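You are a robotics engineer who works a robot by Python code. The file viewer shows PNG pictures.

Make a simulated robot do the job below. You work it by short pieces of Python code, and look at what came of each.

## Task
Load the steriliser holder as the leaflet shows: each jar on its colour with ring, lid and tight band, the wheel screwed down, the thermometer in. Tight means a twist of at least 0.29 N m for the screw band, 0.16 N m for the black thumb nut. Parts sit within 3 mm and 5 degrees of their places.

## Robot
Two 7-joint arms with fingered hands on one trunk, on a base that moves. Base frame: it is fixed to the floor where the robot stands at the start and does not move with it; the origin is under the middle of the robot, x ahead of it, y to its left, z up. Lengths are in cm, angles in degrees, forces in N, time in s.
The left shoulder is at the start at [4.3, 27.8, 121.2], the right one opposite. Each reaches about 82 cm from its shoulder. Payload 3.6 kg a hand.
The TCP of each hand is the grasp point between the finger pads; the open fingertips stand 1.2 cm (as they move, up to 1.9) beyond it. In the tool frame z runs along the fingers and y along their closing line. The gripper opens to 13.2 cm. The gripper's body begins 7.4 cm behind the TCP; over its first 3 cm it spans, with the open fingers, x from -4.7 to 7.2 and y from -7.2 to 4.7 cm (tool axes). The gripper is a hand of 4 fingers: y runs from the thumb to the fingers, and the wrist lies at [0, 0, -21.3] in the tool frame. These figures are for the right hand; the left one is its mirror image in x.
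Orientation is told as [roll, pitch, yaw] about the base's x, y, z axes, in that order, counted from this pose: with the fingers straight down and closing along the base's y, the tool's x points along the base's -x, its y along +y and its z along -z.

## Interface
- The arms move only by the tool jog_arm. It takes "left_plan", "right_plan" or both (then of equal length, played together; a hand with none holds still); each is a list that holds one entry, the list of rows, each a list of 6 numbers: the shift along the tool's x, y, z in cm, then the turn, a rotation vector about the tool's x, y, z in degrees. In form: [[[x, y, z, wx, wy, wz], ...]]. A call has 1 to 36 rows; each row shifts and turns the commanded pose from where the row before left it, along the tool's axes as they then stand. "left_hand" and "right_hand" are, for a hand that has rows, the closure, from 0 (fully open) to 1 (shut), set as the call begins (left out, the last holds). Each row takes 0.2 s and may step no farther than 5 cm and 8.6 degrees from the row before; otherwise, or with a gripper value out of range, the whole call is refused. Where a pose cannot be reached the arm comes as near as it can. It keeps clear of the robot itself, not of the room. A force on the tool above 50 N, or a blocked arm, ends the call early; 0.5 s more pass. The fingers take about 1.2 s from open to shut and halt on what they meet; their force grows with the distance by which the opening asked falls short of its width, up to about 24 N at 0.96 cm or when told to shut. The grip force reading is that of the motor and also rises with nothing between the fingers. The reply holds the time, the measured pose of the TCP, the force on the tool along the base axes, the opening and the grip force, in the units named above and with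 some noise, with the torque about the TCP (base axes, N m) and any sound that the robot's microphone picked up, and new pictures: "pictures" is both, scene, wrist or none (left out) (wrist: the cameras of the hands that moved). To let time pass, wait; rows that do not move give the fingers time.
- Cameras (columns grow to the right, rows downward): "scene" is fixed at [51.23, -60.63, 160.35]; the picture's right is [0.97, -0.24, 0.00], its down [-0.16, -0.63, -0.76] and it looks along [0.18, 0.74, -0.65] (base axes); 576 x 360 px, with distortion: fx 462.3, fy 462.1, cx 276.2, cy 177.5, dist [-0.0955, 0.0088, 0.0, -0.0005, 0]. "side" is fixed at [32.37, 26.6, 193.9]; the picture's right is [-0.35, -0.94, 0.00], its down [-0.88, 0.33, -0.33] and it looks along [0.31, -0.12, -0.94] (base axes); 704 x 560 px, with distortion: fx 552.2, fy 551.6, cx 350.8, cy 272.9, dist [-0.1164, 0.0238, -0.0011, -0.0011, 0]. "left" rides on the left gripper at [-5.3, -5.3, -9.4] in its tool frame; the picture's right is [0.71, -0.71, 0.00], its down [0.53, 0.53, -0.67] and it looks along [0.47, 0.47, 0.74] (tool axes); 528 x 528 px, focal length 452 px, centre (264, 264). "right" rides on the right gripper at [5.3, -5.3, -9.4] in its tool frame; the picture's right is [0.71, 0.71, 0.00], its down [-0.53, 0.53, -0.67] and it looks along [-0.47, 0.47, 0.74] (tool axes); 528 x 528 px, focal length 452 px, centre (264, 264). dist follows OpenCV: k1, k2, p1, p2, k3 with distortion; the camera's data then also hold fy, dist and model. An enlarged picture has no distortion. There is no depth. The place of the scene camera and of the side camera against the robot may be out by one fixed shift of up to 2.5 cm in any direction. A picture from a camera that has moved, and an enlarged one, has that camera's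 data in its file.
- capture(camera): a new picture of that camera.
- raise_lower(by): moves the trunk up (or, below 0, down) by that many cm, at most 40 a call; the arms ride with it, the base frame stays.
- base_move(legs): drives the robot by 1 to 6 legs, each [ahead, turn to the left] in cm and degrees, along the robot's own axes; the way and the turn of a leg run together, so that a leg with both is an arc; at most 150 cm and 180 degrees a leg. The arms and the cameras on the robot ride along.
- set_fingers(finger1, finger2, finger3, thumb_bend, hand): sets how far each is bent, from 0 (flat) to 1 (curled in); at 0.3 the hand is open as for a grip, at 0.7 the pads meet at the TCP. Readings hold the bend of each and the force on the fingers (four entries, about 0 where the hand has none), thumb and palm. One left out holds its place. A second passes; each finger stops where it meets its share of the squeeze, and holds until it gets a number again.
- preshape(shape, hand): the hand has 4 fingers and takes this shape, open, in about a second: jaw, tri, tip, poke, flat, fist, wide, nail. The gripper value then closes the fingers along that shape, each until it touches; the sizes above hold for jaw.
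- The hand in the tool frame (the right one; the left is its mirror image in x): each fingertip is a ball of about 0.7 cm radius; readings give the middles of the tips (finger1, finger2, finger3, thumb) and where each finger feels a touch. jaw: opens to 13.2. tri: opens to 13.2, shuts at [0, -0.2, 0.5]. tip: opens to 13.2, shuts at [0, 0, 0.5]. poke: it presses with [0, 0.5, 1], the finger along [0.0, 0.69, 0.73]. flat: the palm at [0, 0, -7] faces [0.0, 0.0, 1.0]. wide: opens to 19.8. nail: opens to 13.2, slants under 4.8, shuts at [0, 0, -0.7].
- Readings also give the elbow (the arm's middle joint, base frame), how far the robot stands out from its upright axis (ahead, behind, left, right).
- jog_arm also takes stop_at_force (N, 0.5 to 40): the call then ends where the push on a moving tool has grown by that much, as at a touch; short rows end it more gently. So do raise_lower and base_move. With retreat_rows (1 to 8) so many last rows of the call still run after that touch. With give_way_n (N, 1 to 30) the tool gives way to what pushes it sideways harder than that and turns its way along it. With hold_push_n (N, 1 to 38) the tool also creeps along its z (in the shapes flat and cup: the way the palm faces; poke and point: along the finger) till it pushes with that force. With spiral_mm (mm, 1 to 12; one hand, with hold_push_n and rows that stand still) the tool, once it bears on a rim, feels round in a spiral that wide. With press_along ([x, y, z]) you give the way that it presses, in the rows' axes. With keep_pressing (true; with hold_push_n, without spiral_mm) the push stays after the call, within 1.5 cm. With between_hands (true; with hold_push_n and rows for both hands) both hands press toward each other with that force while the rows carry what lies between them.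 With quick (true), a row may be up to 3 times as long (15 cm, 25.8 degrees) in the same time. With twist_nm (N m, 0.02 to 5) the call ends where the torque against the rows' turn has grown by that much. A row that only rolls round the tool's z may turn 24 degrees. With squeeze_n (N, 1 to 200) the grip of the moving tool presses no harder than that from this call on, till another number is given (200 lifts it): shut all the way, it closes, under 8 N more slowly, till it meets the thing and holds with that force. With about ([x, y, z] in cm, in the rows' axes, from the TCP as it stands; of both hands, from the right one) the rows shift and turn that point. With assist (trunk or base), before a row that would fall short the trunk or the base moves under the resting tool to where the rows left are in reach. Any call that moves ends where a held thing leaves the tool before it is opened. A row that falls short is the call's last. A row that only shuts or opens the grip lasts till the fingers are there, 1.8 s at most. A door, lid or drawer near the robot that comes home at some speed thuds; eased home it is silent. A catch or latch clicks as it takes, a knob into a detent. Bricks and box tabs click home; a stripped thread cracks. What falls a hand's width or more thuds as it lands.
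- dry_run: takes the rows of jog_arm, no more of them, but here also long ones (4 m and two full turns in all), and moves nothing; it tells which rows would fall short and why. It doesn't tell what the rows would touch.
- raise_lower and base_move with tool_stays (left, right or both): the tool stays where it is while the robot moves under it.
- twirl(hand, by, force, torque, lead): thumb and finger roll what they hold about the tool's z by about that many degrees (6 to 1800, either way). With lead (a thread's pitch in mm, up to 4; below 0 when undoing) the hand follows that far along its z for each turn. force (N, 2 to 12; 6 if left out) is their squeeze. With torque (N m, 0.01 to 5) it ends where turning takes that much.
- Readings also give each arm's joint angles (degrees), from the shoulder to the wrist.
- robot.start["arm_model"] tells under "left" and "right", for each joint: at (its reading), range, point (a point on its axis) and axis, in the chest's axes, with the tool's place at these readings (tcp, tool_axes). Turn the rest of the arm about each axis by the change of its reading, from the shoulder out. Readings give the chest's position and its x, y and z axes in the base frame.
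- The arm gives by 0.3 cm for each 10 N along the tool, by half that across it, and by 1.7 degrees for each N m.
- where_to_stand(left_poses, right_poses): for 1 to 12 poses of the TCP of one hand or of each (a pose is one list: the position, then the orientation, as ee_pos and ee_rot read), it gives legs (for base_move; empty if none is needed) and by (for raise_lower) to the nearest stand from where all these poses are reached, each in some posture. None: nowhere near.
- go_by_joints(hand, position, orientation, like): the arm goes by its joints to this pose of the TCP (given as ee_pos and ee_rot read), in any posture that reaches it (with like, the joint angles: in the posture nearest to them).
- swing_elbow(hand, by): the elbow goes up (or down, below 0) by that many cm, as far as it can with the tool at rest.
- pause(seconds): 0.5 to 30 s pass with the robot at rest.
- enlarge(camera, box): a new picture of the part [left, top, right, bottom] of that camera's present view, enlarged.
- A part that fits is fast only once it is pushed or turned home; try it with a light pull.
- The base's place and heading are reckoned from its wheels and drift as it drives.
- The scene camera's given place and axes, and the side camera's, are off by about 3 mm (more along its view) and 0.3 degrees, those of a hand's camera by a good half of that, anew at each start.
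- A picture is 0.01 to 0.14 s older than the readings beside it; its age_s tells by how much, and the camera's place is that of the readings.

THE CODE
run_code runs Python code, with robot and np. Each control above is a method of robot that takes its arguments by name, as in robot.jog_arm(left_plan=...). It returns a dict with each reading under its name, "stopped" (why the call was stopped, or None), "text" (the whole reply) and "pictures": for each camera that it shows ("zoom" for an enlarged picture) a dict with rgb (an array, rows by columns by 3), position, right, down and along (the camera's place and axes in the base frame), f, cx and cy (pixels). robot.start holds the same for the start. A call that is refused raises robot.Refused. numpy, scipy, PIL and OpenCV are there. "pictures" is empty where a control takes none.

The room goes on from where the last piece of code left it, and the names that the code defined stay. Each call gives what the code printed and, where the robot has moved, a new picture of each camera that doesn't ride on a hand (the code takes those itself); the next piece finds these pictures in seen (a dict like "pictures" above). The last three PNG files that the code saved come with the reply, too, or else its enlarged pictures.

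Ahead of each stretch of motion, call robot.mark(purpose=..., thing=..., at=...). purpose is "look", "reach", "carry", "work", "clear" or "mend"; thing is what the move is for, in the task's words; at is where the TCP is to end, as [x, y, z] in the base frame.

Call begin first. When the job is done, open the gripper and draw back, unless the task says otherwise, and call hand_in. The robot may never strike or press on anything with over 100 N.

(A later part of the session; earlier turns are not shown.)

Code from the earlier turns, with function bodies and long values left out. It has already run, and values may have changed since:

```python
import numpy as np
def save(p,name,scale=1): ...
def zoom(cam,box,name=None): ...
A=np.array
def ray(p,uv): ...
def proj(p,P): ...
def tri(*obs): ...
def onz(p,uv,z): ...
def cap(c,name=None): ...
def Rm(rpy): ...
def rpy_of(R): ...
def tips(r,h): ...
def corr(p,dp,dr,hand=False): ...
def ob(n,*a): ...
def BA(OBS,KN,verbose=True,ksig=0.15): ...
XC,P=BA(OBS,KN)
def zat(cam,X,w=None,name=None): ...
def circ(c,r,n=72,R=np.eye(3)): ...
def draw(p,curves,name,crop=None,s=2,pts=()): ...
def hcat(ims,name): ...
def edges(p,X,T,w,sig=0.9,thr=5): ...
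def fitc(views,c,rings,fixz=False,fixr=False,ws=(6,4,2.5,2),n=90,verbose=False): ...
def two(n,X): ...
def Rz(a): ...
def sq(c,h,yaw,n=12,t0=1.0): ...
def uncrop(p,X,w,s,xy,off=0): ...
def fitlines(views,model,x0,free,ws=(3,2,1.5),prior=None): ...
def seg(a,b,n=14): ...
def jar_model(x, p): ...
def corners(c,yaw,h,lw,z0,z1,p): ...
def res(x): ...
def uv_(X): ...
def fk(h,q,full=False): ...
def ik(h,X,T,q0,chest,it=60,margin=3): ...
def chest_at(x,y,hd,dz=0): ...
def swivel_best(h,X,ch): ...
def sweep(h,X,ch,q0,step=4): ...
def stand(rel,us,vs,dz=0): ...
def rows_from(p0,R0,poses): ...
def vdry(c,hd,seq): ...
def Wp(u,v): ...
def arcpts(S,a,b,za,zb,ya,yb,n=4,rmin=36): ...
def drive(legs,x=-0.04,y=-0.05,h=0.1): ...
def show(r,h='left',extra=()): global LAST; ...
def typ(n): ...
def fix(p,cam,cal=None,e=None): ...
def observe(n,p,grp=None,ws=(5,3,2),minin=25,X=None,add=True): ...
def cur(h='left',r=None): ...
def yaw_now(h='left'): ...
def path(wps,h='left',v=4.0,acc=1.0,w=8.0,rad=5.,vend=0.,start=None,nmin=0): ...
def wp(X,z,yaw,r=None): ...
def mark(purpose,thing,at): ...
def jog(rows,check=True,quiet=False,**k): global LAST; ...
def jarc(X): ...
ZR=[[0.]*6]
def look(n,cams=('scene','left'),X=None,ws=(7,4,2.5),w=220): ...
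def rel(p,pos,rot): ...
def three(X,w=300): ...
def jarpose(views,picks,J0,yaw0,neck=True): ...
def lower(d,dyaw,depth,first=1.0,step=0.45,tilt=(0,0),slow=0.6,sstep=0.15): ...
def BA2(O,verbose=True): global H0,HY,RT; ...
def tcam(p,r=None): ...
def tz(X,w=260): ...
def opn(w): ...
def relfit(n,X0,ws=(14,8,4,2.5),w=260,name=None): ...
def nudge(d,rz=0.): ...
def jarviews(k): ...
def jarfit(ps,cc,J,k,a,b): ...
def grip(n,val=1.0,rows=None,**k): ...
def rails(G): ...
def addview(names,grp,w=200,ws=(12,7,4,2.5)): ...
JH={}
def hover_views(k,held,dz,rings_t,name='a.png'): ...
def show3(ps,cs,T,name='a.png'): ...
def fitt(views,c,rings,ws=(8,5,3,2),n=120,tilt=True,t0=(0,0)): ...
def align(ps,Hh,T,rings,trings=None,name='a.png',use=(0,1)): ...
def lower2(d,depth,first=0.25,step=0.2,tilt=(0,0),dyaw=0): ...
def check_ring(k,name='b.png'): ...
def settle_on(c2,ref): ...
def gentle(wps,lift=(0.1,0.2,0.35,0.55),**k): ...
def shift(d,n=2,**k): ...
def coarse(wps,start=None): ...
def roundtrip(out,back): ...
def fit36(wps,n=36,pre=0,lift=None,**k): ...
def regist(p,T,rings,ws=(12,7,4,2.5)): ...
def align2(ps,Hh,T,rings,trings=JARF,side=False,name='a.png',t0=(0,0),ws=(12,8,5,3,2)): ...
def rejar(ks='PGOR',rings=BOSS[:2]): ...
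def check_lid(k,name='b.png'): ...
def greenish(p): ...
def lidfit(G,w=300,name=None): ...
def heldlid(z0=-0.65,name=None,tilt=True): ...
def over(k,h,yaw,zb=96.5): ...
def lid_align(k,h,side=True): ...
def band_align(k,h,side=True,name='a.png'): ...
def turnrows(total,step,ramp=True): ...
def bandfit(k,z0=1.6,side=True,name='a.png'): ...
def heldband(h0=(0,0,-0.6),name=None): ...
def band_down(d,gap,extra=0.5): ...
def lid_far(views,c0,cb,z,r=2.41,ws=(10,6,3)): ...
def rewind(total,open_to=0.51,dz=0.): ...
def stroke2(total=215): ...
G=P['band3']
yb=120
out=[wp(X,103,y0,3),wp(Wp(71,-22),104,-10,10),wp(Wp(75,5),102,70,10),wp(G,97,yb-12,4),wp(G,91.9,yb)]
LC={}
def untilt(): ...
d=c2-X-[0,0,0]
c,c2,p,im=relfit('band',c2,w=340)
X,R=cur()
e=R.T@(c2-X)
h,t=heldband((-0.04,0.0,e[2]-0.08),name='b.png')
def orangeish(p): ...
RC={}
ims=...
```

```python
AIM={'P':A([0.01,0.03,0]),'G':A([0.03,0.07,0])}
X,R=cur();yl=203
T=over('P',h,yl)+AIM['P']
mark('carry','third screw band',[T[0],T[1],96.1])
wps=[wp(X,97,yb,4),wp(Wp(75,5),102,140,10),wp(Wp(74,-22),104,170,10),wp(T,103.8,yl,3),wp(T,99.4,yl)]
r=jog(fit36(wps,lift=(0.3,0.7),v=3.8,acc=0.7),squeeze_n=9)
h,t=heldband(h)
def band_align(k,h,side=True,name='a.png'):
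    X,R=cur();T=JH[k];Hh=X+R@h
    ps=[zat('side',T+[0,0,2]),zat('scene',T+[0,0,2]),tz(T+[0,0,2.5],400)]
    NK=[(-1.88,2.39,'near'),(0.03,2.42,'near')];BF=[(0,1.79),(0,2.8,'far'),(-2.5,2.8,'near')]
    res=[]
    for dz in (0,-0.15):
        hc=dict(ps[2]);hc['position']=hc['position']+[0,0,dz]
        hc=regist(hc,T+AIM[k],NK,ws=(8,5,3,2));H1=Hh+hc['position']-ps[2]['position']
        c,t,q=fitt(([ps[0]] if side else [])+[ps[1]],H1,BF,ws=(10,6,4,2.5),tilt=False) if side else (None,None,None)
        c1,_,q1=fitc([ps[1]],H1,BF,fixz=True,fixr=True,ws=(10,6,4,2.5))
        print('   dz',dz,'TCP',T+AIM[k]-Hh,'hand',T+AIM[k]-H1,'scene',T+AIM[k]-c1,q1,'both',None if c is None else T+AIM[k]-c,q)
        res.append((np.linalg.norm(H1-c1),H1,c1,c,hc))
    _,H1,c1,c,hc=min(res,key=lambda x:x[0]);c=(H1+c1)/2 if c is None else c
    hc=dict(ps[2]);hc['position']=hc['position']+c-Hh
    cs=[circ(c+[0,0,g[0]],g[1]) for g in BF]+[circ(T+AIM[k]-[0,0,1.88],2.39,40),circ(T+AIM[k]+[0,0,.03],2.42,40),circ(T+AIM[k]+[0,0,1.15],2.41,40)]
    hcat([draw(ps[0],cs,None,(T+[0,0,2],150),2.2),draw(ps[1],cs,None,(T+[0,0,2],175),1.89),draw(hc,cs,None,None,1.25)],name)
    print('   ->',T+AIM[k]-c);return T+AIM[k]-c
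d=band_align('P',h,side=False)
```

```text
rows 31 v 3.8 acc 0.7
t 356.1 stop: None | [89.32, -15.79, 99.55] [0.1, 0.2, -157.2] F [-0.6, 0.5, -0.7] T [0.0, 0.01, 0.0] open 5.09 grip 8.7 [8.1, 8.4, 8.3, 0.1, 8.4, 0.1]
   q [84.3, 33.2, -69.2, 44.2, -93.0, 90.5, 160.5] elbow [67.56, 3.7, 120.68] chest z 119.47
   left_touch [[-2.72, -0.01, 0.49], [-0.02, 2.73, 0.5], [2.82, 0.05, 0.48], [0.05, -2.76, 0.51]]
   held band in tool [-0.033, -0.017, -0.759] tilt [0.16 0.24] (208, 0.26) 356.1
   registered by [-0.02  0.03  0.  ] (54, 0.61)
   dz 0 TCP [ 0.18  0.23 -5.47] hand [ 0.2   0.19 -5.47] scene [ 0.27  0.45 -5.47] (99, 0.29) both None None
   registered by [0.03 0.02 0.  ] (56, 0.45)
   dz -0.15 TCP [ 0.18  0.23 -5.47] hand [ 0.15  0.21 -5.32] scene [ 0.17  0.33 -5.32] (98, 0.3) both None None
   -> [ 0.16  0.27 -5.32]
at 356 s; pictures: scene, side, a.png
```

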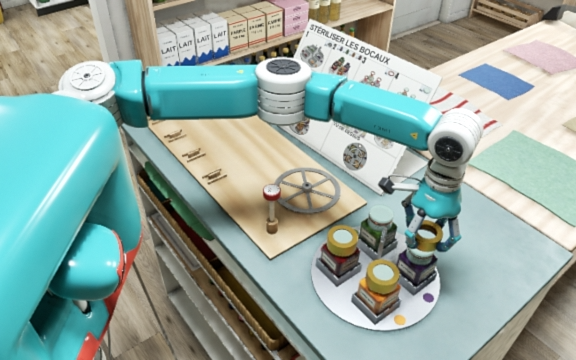

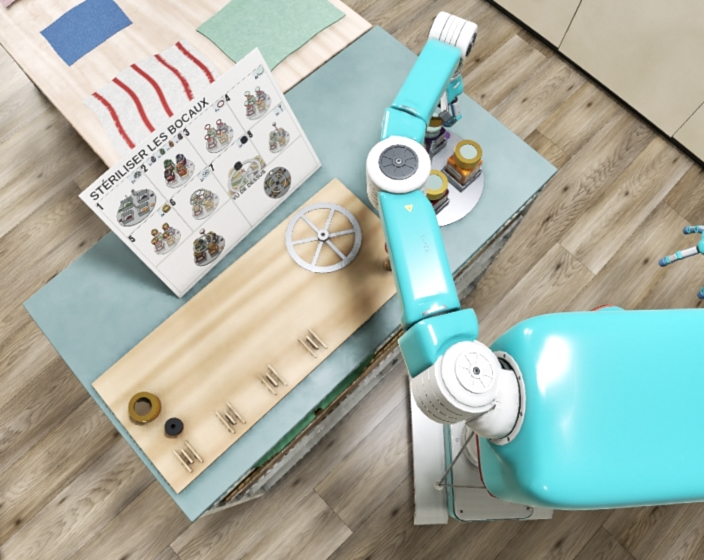

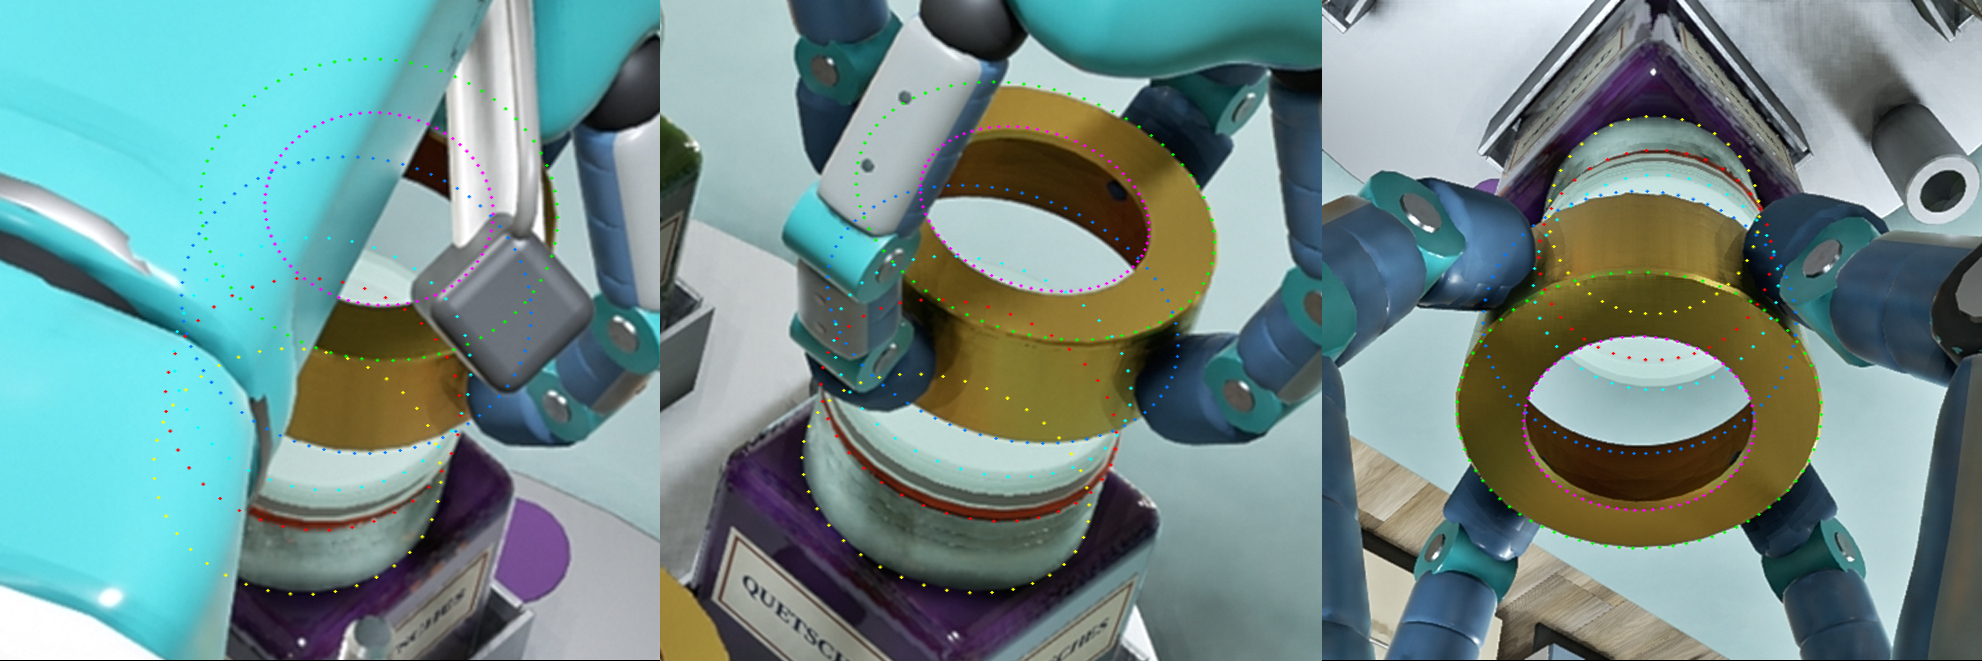

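```python
def band_align(k,h,side=True,name='a.png'):
    X,R=cur();T=JH[k];Ta=T+AIM[k];Hh=X+R@h
    ps=[zat('side',T+[0,0,2]),zat('scene',T+[0,0,2]),tz(T+[0,0,2.0],360)]
    NK=[(-1.88,2.39,'near'),(0.03,2.42,'near')];BF=[(0,1.79),(0,2.8,'far'),(-2.5,2.8,'near')]
    res=[]
    import io,contextlib
    for dz in (0.1,0,-0.1,-0.2,-0.3):
        hc=dict(ps[2]);hc['position']=hc['position']+[0,0,dz]
        with contextlib.redirect_stdout(io.StringIO()): hc=regist(hc,Ta,NK,ws=(8,5,3,2))
        H1=Hh+hc['position']-ps[2]['position']
        c1,_,q1=fitc([ps[1]],H1,BF,fixz=True,fixr=True,ws=(10,6,4,2.5))
        print('   dz',dz,'hand',Ta-H1,'scene',Ta-c1,q1)
        res.append((np.linalg.norm(H1-c1),H1,c1))
    _,H1,c1=min(res,key=lambda x:x[0]);c=(H1+c1)/2
    if side:
        c3,t,q=fitt(ps[:2],c,BF,ws=(8,5,3,2.5),tilt=False);print('   fixed cams',Ta-c3,q);c=(c+c3)/2
    hc=dict(ps[2]);hc['position']=hc['position']+c-Hh
    cs=[circ(c+[0,0,g[0]],g[1]) for g in BF]+[circ(Ta-[0,0,1.88],2.39,40),circ(Ta+[0,0,.03],2.42,40),circ(Ta+[0,0,1.15],2.41,40)]
    hcat([draw(ps[0],cs,None,(T+[0,0,2],150),2.2),draw(ps[1],cs,None,(T+[0,0,2],175),1.89),draw(hc,cs,None,None,1.25)],name)
    print('   TCP',Ta-Hh,'->',Ta-c);return Ta-c
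def band_near(d,gap=0.35):
    X,R=cur();f=-d[2]-3.65-gap
    poses=[(X+[d[0]*.6,d[1]*.6,-f*0.25],R),(X+[d[0],d[1],-f*0.6],R),(X+[d[0],d[1],-f*0.87],R),(X+[d[0],d[1],-f],R)]
    return jog(rows_from(X,R,poses),check=False)
r=band_near(A([0.10,0.20,-5.23]))
d=band_align('P',h,side=False)
```

```text
t 357.3 stop: None | [89.6, -15.53, 98.27] [0.1, 0.3, -157.3] F [0.4, 0.0, 0.7] T [0.02, 0.04, 0.01] open 5.09 grip 9.1 [8.1, 8.4, 8.4, 0.0, 8.4, 0.1]
   q [83.2, 33.0, -69.5, 44.0, -93.3, 89.4, 160.1] elbow [67.96, 3.77, 120.28] chest z 119.47
   left_touch [[-2.73, 0.05, 0.49], [0.04, 2.79, 0.49], [2.79, 0.04, 0.54], [-0.04, -2.71, 0.53]]
   dz 0.1 hand [ 0.1  -0.02 -4.29] scene [ 0.17  0.24 -4.29] (105, 0.27)
   dz 0 hand [ 0.07 -0.   -4.19] scene [ 0.1   0.17 -4.19] (107, 0.27)
   dz -0.1 hand [ 0.04  0.01 -4.09] scene [ 0.03  0.09 -4.09] (109, 0.3)
   dz -0.2 hand [ 0.02  0.03 -3.99] scene [-0.04  0.02 -3.99] (109, 0.31)
   dz -0.3 hand [-0.01  0.04 -3.89] scene [-0.1  -0.06 -3.89] (106, 0.39)
   TCP [-0.1  -0.03 -4.19] -> [-0.01  0.02 -3.99]
at 357 s; pictures: scene, side, a.png
```

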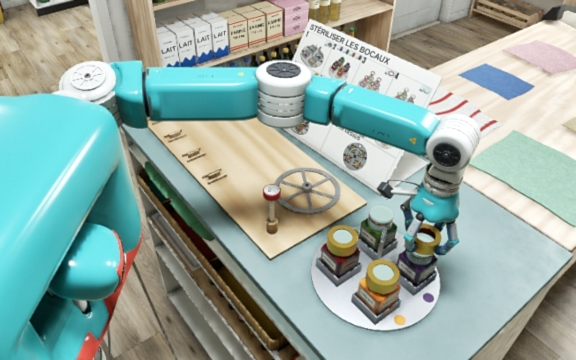

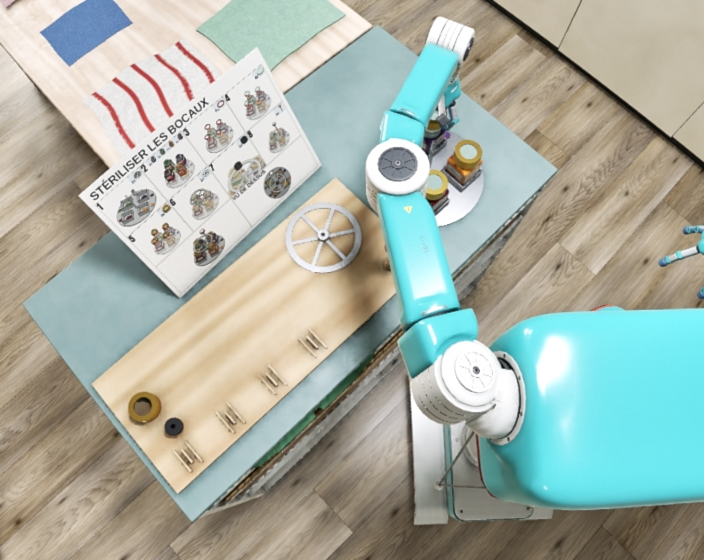

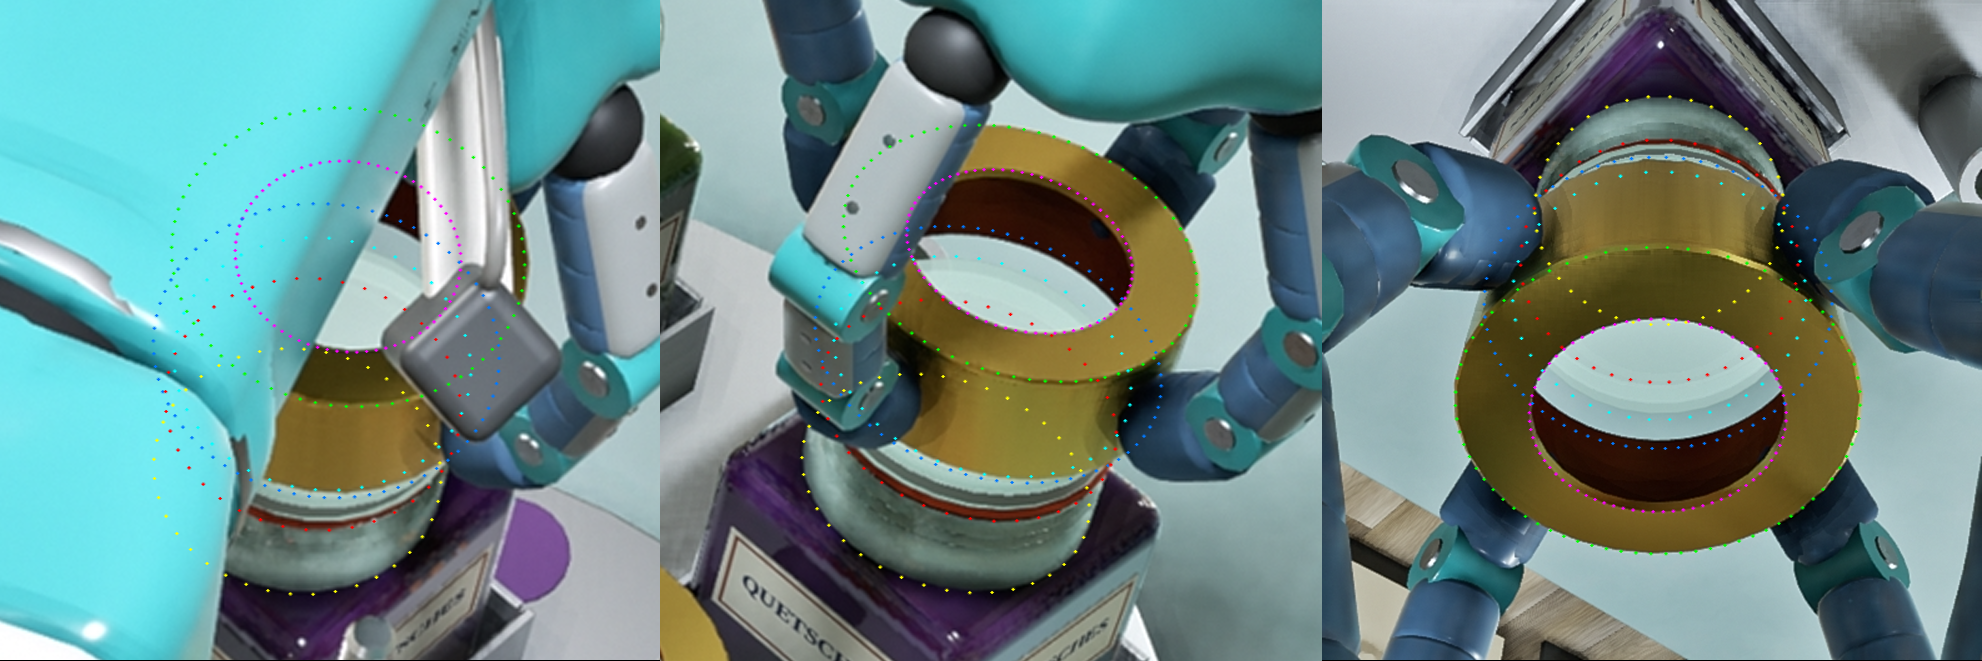

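```python
def band_down(d,extra=0.45):
    X,R=cur();zend=-d[2]-1.9+extra
    poses=[(X+[d[0],d[1],-z],R) for z in np.linspace(0,zend,int(np.ceil(zend/0.2))+1)[1:]]
    return jog(rows_from(X,R,poses),stop_at_force=3)
X0,_=cur()
r=band_down(d)
h,t=heldband(h,name='b.png')
X,R=cur();zb=-d[2]-(X0[2]-X[2]);print('band top',zb)
assert r['stopped'] and zb<2.12 and np.hypot(*t)<1.3
mark('work','third screw band',[X[0],X[1],X[2]-0.5])
r=jog(turnrows(325,18),hold_push_n=4,twist_nm=0.2)
h,t=heldband(h)
z=bandfit('P',1.55,side=False)
```

```text
t 360.5 stop: stopped in row 13 (left hand): the force on the tool changed by as much as was asked; the commanded pose now lies on the row's line, as far along as the tool got | [89.49, -15.6, 96.13] [0.1, 0.3, -157.2] F [0.4, -0.2, 2.8] T [-0.01, 0.0, -0.03] open 5.11 grip 9.2 [8.0, 8.5, 8.2, 0.1, 8.4, 0.0]
   q [81.6, 32.0, -70.0, 43.2, -93.9, 87.3, 159.8] elbow [67.63, 3.68, 118.67] chest z 119.47
   left_touch [[-2.68, 0.0, 0.54], [-0.05, 2.73, 0.47], [2.8, 0.03, 0.5], [-0.04, -2.75, 0.49]]
   held band in tool [-0.011, -0.014, -0.768] tilt [0.13 0.2 ] (212, 0.25) 360.5
band top 1.8535829994474824
t 364.9 stop: None | [89.53, -15.47, 95.72] [0.4, 0.0, -122.3] F [-0.5, -2.6, 3.0] T [0.01, 0.05, 0.06] open 5.1 grip 9.2 [8.3, 8.7, 7.4, 0.0, 7.8, 0.0]
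   q [82.4, 32.6, -73.9, 43.6, -90.4, 85.3, -165.2] elbow [67.47, 4.06, 119.0] chest z 119.47
   left_touch [[-2.88, 0.05, 0.5], [0.09, 2.8, 0.35], [2.83, -0.03, 0.54], [0.04, -2.76, 0.52]]
   held band in tool [-0.036, -0.008, -0.776] tilt [-0.17  0.02] (223, 0.25) 364.9
   band on P [0.15 0.15 1.31] [ 0. -0.] (150, 0.43)
at 365 s; pictures: scene, side, b.png, a.png
```

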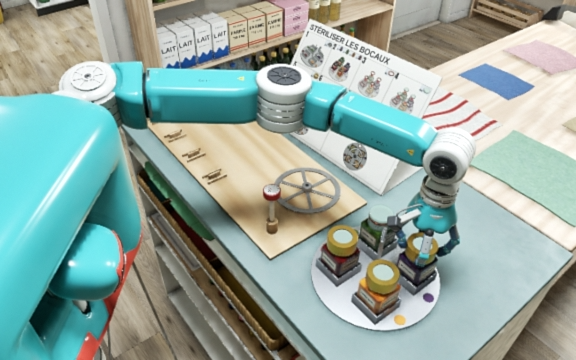

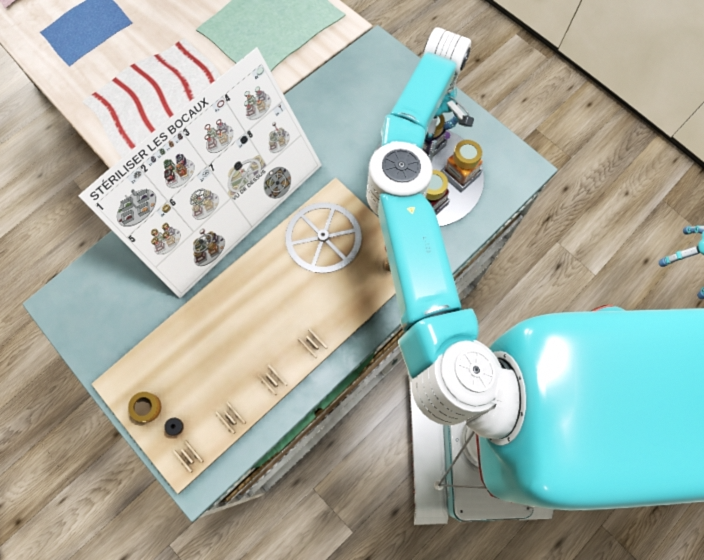

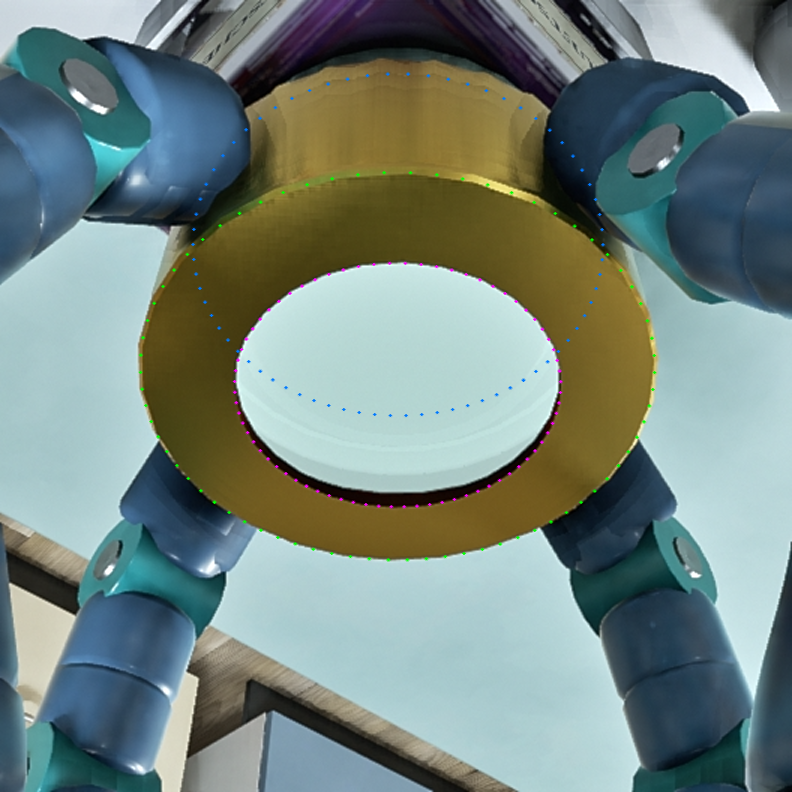

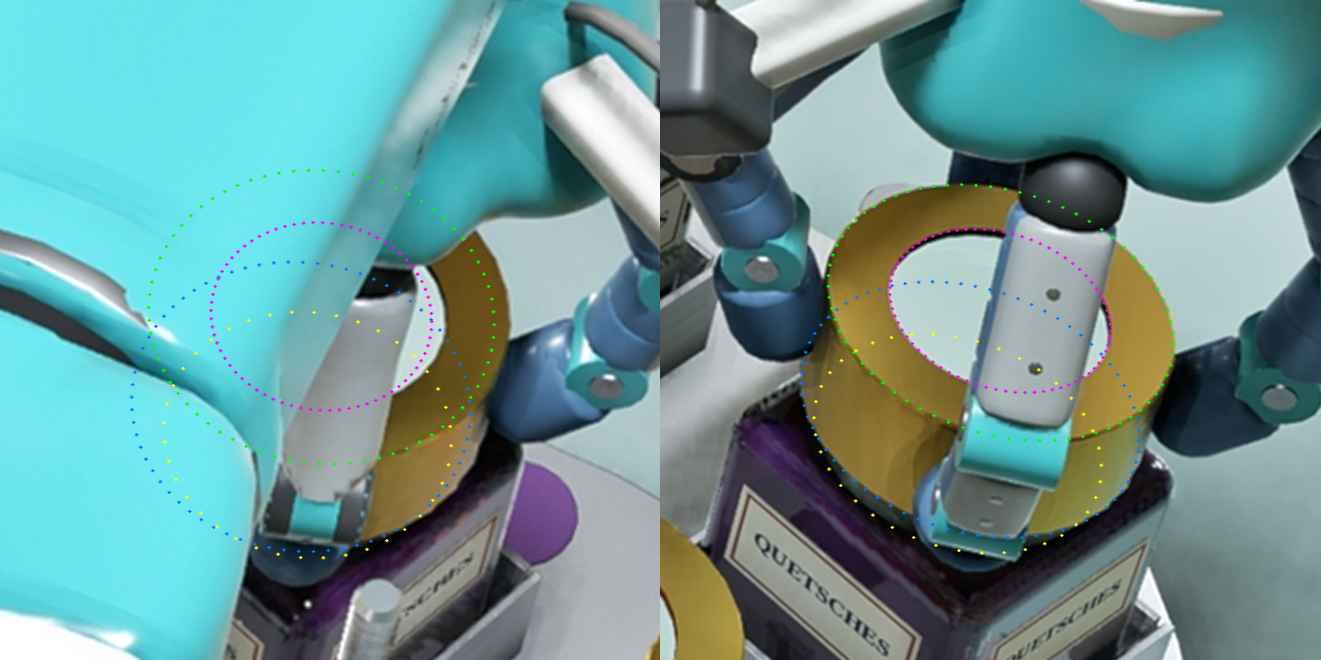

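```python
r=rewind(200,dz=0.0)
r=grip(9,rows=ZR)
y1=yaw_now()
r=stroke2(200)
print('turned',(y1-yaw_now())%360)
assert r['stopped'] and 'torque' in r['stopped']
r=jog([[0,0,0,0,0,1.5]]*5+ZR,twist_nm=0.62)
```

```text
t 368.4 stop: None | [89.36, -15.52, 95.54] [-0.2, -0.2, 77.8] F [0.4, -0.3, -0.3] T [-0.02, 0.01, -0.03] open 6.41 grip 0.0 [0.0, 0.1, 0.1, 0.1, 0.0, 0.0]
   q [82.7, 32.2, -74.7, 42.9, -89.9, 85.2, 34.7] elbow [67.45, 3.42, 119.46] chest z 119.47
t 370.1 stop: None | [89.36, -15.53, 95.52] [0.0, -0.3, 77.9] F [-1.0, -1.3, 0.8] T [-0.04, -0.04, 0.08] open 5.16 grip 9.2 [7.1, 7.1, 7.5, 0.1, 7.8, 0.0]
   q [82.7, 32.2, -74.7, 42.8, -89.9, 85.2, 34.8] elbow [67.5, 3.27, 119.43] chest z 119.46
   left_mean force [0.27, -0.34, 0.2]
   left_touch [[-2.86, -0.07, 0.47], [-0.16, 2.79, 0.46], [2.77, 0.14, 0.47], [0.11, -2.75, 0.45]]
   right_mean force [0.13, -0.08, 0.04]
   tips [[-3.23, -0.05, 0.53], [0.01, 3.18, 0.47], [3.21, 0.05, 0.49], [0.02, -3.18, 0.47]] centre [-0.01  0.  ]
t 373.6 stop: stopped in row 16 (left hand): the torque grew by the amount asked; the commanded pose is now the measured one | [89.54, -15.56, 95.47] [0.2, -0.4, -67.5] F [0.3, -0.9, 0.3] T [0.02, -0.01, 0.0] open 5.16 grip 9.3 [7.7, 7.4, 7.8, 0.0, 7.9, 0.0]
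   q [82.5, 32.4, -75.1, 43.3, -89.5, 84.5, -110.4] elbow [67.55, 3.41, 119.55] chest z 119.46
   left_touch [[-2.76, -0.08, 0.48], [-0.15, 2.79, 0.54], [2.84, 0.06, 0.58], [0.06, -2.81, 0.54]]
turned 145.4
t 376.1 stop: None | [89.57, -15.6, 95.46] [0.2, -0.4, -73.9] F [0.2, -2.7, 2.1] T [-0.04, -0.01, 0.52] open 5.19 grip 9.1 [9.0, 8.2, 8.0, 0.0, 10.6, 0.1]
   q [82.5, 32.3, -75.0, 42.9, -89.3, 84.5, -117.2] elbow [67.52, 3.58, 119.31] chest z 119.47
   left_touch [[-2.76, -0.15, 0.51], [-0.06, 2.81, 0.46], [2.83, 0.14, 0.61], [0.13, -2.81, 0.49]]
at 376 s; pictures: scene, side
```

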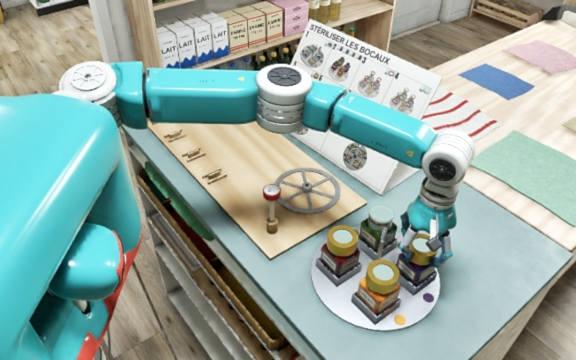

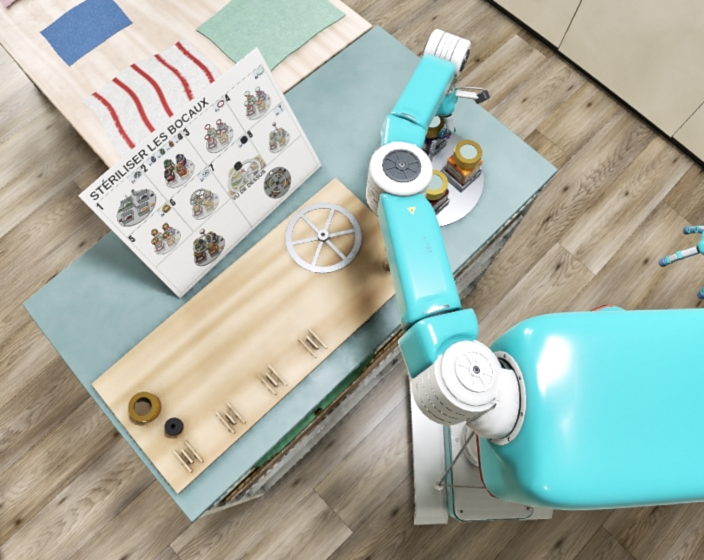

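```python
X,R=cur();G=P['band4'];y0=yaw_now();print(y0)
yb=88
out=[wp(X,103,y0,3),wp(Wp(74,-22),104,-25,10),wp(Wp(74,12),102,50,10),wp(G,97,yb-5,4),wp(G,92.0,yb)]
Tr=JH['G']
back=[wp(G,88.8,yb,0.5),wp(G,97,yb,4),wp(Wp(74,12),102,120,10),wp(Wp(74,-18),104,170,10),wp(Tr,103.8,194,4),wp(Tr,95.8,194)]
assert roundtrip(out,back)
mark('clear','third screw band',[X[0],X[1],103])
r=jog(ZR+[[0,0,-0.5,0,0,0],[0,0,-1.2,0,0,0]],check=False,left_hand=0.5)
mark('reach','fourth screw band',[G[0],G[1],88.7])
X,R=cur();out[0]=wp(X,103,yaw_now(),3)
r=jog(fit36(out,lift=(),v=4.0,acc=0.8))
c,c2,p,im=relfit('band',G+[0,0,0.15],w=300,name='b.png')
bandfit('P',1.4)
```

```text
-73.9
9 8 every row is in reach
t 377.9 stop: None | [89.4, -15.59, 96.98] [0.1, -0.5, -75.1] F [0.2, 0.9, -0.4] T [-0.01, 0.0, 0.0] open 6.63 grip 0.1 [0.0, 0.0, 0.1, 0.0, 0.0, 0.0]
   q [83.8, 33.3, -74.8, 44.0, -88.9, 86.0, -117.6] elbow [67.56, 3.44, 120.05] chest z 119.47
rows 31 v 4.0 acc 0.8
t 384.6 stop: None | [55.79, 58.03, 92.33] [0.0, -0.4, 88.1] F [0.4, 0.0, 0.4] T [-0.01, 0.02, 0.06] open 6.64 grip 0.1 [0.0, 0.0, 0.0, 0.0, 0.0, 0.0]
   q [65.1, 119.4, -134.7, 67.5, -29.1, 49.8, -54.1] elbow [42.39, 38.15, 130.09] chest z 119.64
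   band in tool: z given [-0.02 -0.16  2.9 ] (133, 0.24)  z free [-0.02 -0.16  2.9 ] (133, 0.25)  world [55.95 58.07 89.43]
   band on P [-0.01 -0.11  1.4 ] [-0.12  0.1 ] (364, 0.43)
at 385 s; pictures: scene, side, b.png, a.png
```

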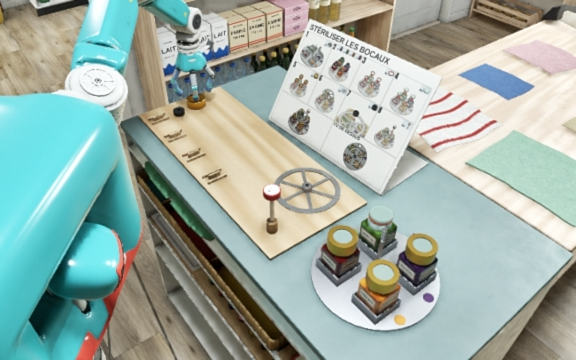

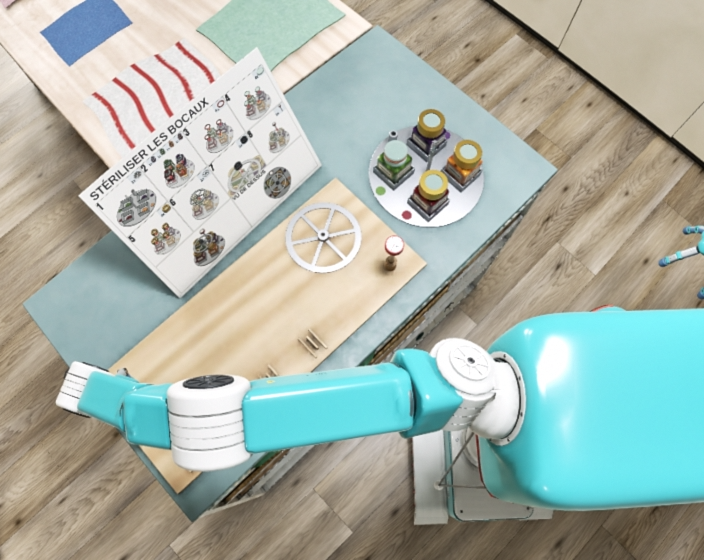

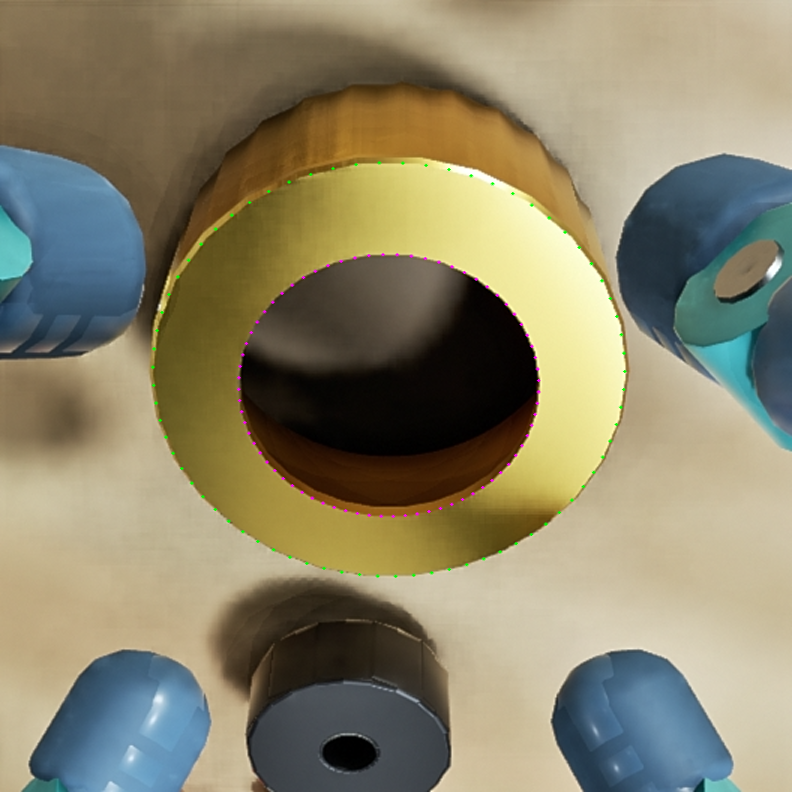

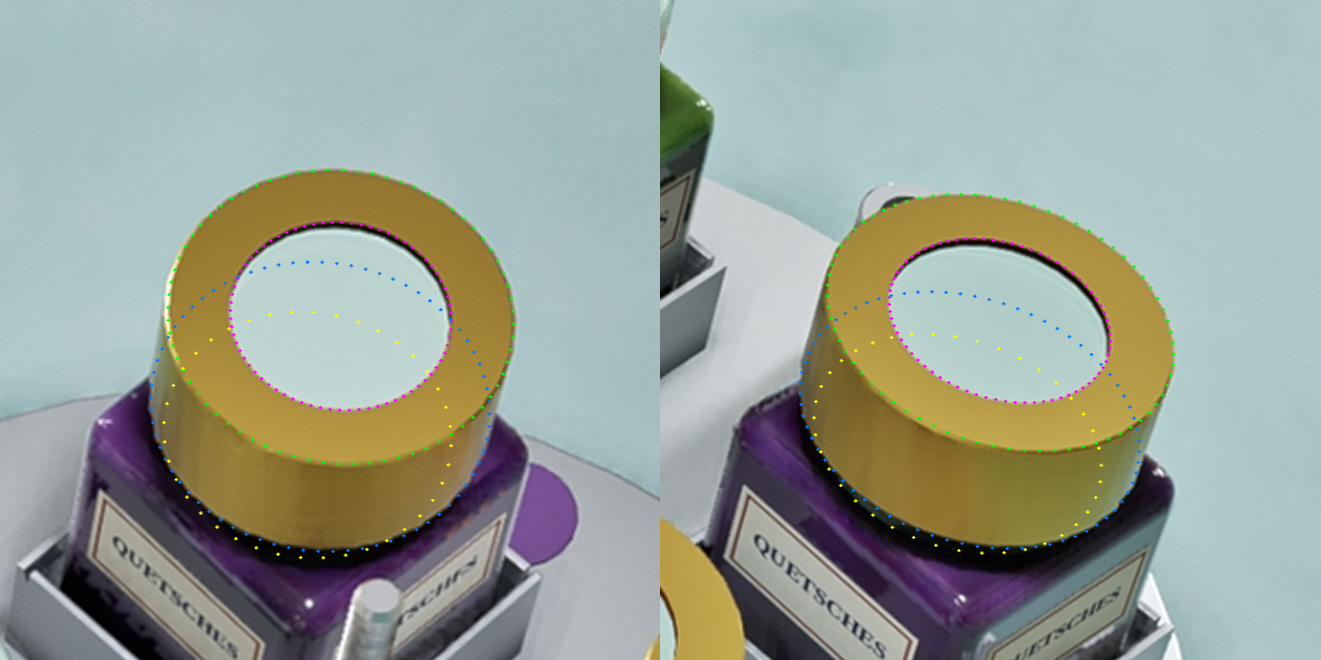

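```python
cb=c2.copy()
cn,cn2,pn,imn=relfit('nut',P['nut'],w=160,name='c.png')
X,R=cur();d=cb-X;print(d,untilt())
r=jog(lower(d,0,-d[2]+0.5,first=1.2,step=0.6,slow=0.5,sstep=0.25,tilt=untilt()))
c,c2,p,im=relfit('band',cb,w=340)
X,R=cur();e=R.T@(c2-X);assert np.hypot(*e[:2])<0.3 and abs(e[2]+0.6)<0.3
r=grip(14,rows=ZR*2)
h,t=heldband((-0.04,0.0,e[2]-0.08),name='b.png')
assert np.hypot(*t)<1.3
X,R=cur();yl=194
T=over('G',h,yl)+AIM['G']
mark('carry','fourth screw band',[T[0],T[1],96.1])
wps=[wp(X,97,yb,4),wp(Wp(74,12),102,120,10),wp(Wp(74,-18),104,170,10),wp(T,103.8,yl,3),wp(T,99.4,yl)]
r=jog(fit36(wps,lift=(0.3,0.7),v=3.8,acc=0.7),squeeze_n=9)
h,t=heldband(h)
d=band_align('G',h,side=False)
```

```text
nut in tool: z given [4.57 5.34 3.54] (101, 0.65)  z free [4.63 5.41 3.62] (100, 0.42)  world [50.3  53.67 88.76]
[ 0.16  0.04 -2.9 ] [-0.4   0.01]
t 387.3 stop: None | [56.03, 57.98, 88.87] [-0.3, 0.1, 88.1] F [0.5, -0.3, 0.5] T [0.0, 0.01, -0.01] open 6.64 grip 0.1 [0.0, 0.0, 0.0, 0.0, 0.0, 0.0]
   q [58.3, 111.4, -140.0, 64.4, -10.8, 45.7, -64.4] elbow [45.86, 37.76, 128.53] chest z 119.63
   band in tool: z given [-0.05  0.04 -0.56] (98, 0.56)  z free [-0.01  0.09 -0.5 ] (129, 0.25)  world [55.98 58.03 89.43]
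t 388.7 stop: None | [56.02, 57.99, 88.87] [-0.3, 0.1, 88.1] F [0.9, 0.0, -0.4] T [0.02, -0.02, -0.01] open 5.23 grip 14.1 [11.2, 12.2, 11.8, 0.0, 11.1, 0.0]
   q [58.3, 111.4, -140.0, 64.4, -10.7, 45.7, -64.4] elbow [45.86, 37.76, 128.53] chest z 119.63
   left_mean force [0.17, 0.15, -0.08]
   left_touch [[-2.74, 0.08, 0.49], [0.09, 2.99, 0.49], [2.88, 0.15, 0.5], [0.12, -2.78, 0.56]]
   right_mean force [-0.25, 0.08, 0.06]
   tips [[-3.04, 0.0, 0.39], [0.01, 3.45, 0.46], [3.31, 0.03, 0.46], [-0.04, -3.18, 0.5]] centre [0.14 0.14]
   held band in tool [0.092, 0.123, -0.602] tilt [ 0.78 -0.77] (231, 0.26) 388.7
rows 31 v 3.8 acc 0.7
t 395.4 stop: None | [85.78, -5.9, 99.25] [0.1, 0.0, -166.1] F [0.5, 0.2, 0.5] T [0.0, 0.04, -0.02] open 5.22 grip 9.4 [6.4, 8.7, 8.8, 0.1, 5.8, 0.1]
   q [69.9, 52.6, -55.8, 75.4, -98.2, 96.0, 159.1] elbow [67.02, 16.19, 118.17] chest z 119.75
   left_touch [[-2.74, 0.12, 0.47], [0.15, 2.97, 0.5], [3.0, 0.1, 0.5], [0.03, -2.73, 0.5]]
   held band in tool [0.1, 0.075, -0.582] tilt [-0.04  0.66] (210, 0.25) 395.4
   dz 0.1 hand [-0.24 -0.02 -5.08] scene [-0.18  0.28 -5.08] (109, 0.43)
   dz 0 hand [-0.26 -0.01 -4.98] scene [-0.24  0.18 -4.98] (108, 0.46)
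   dz -0.1 hand [-0.29  0.01 -4.88] scene [-0.3   0.09 -4.88] (108, 0.49)
   dz -0.2 hand [-0.31  0.03 -4.78] scene [-0.36 -0.01 -4.78] (108, 0.44)
   dz -0.3 hand [-0.34  0.04 -4.68] scene [-0.42 -0.1  -4.68] (106, 0.31)
   TCP [-0.26  0.08 -4.98] -> [-0.33  0.01 -4.78]
at 395 s; pictures: scene, side, c.png, b.png, a.png
```

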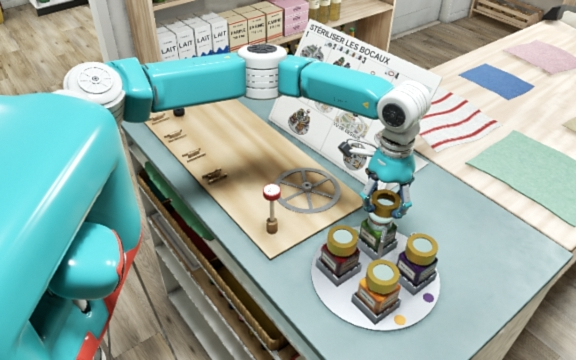

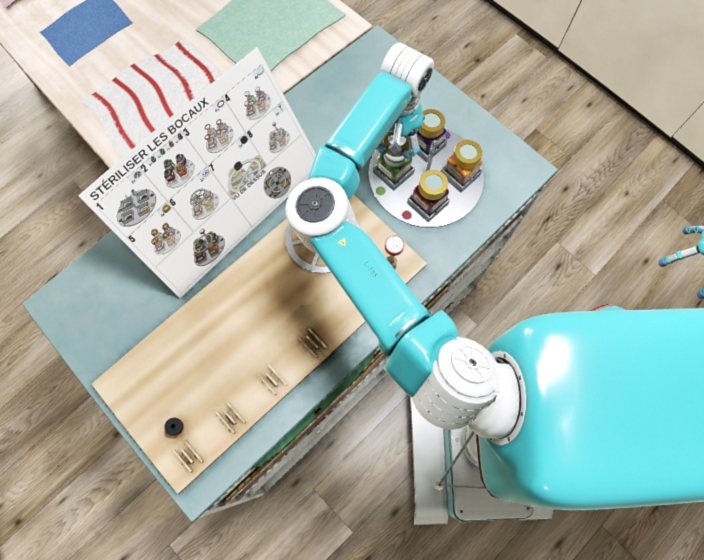

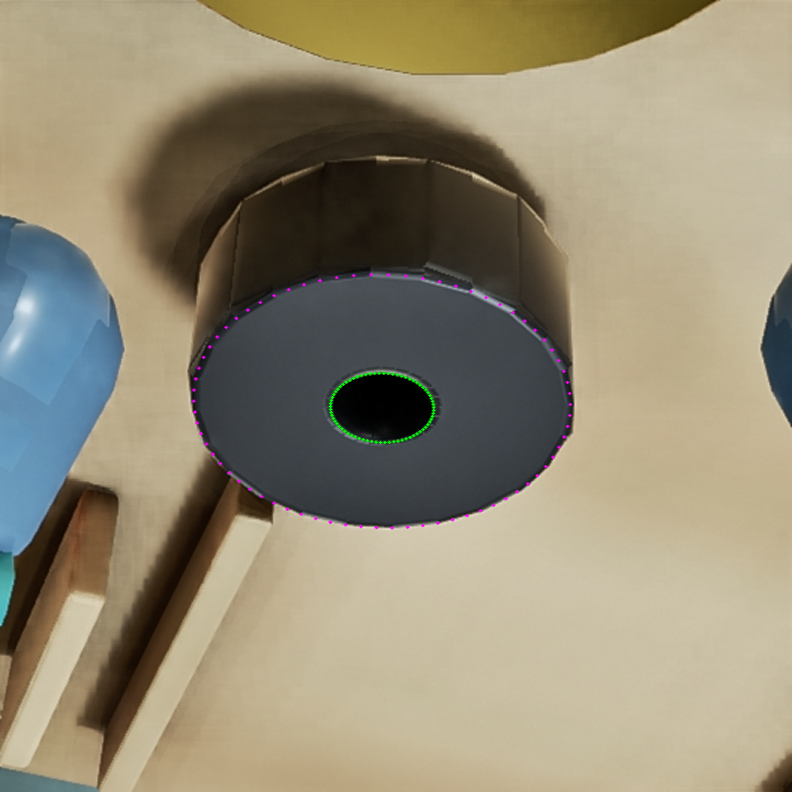

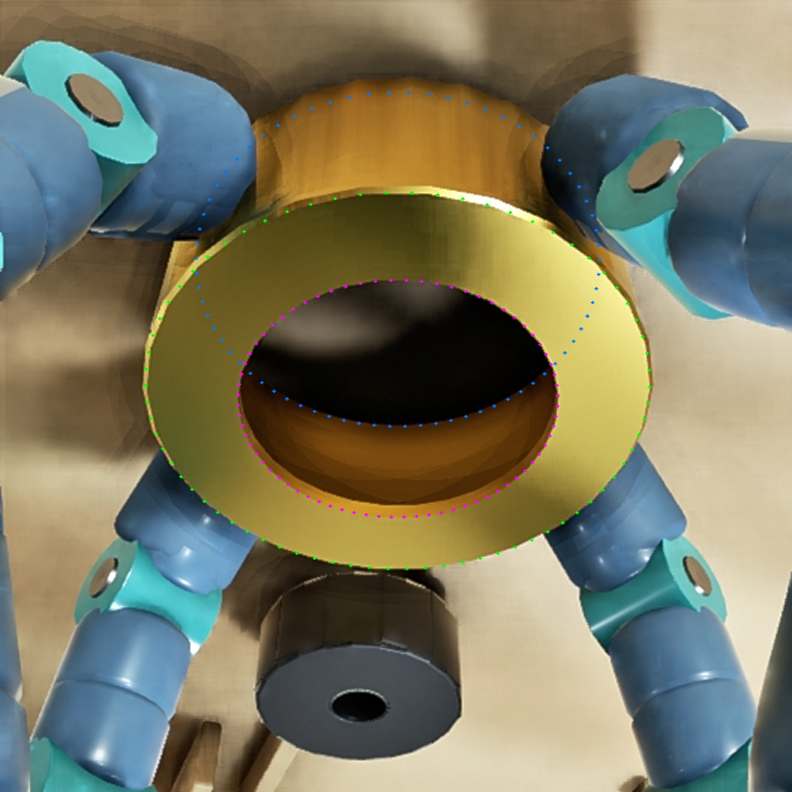

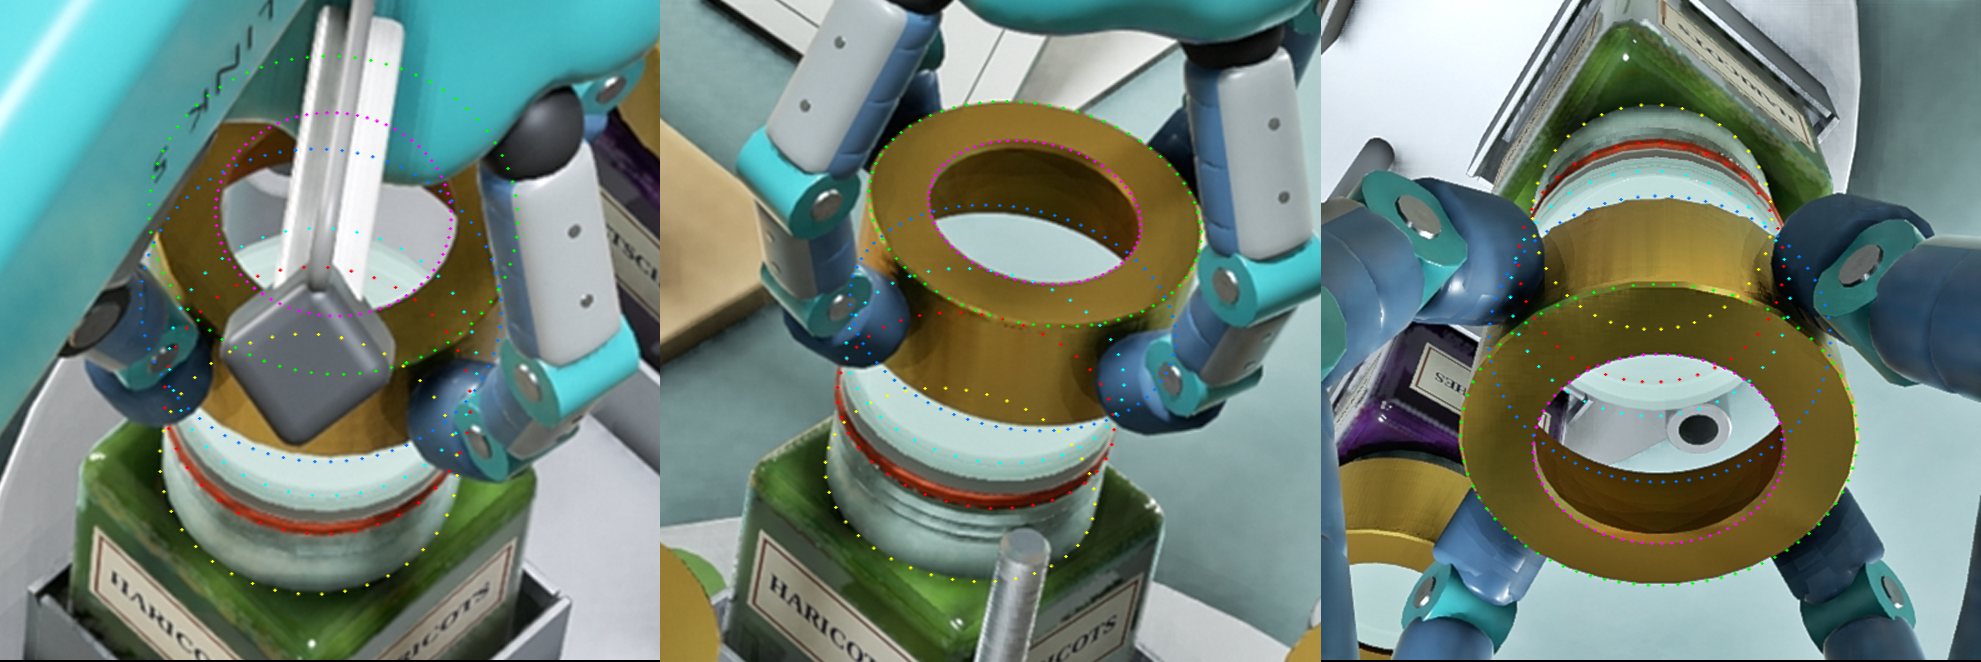

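```python
r=band_near(A([-0.29,0.0,-4.8]))
h,t=heldband(h)
d=band_align('G',h,side=False)
```

```text
t 396.7 stop: None | [85.49, -5.7, 98.49] [0.2, 0.1, -166.1] F [-0.6, -0.8, 0.1] T [-0.01, 0.01, 0.03] open 5.27 grip 9.1 [5.7, 8.8, 8.6, 0.0, 6.0, 0.0]
   q [69.0, 52.8, -56.0, 76.5, -98.4, 95.2, 159.7] elbow [67.01, 16.53, 117.61] chest z 119.75
   left_touch [[-2.78, 0.13, 0.51], [0.11, 3.05, 0.45], [3.04, 0.1, 0.56], [0.08, -2.69, 0.48]]
   held band in tool [0.095, 0.077, -0.578] tilt [-0.18  0.51] (206, 0.29) 396.7
   dz 0.1 hand [ 0.11 -0.13 -4.32] scene [ 0.16  0.19 -4.32] (115, 0.42)
   dz 0 hand [ 0.08 -0.11 -4.22] scene [ 0.1   0.1  -4.22] (114, 0.46)
   dz -0.1 hand [ 0.05 -0.09 -4.12] scene [ 0.04  0.01 -4.12] (112, 0.48)
   dz -0.2 hand [ 0.03 -0.07 -4.02] scene [-0.02 -0.09 -4.02] (113, 0.29)
   dz -0.3 hand [-0.   -0.06 -3.92] scene [-0.08 -0.18 -3.92] (110, 0.26)
   TCP [ 0.04 -0.12 -4.22] -> [ 0.   -0.08 -4.02]
at 397 s; pictures: scene, side, a.png
```

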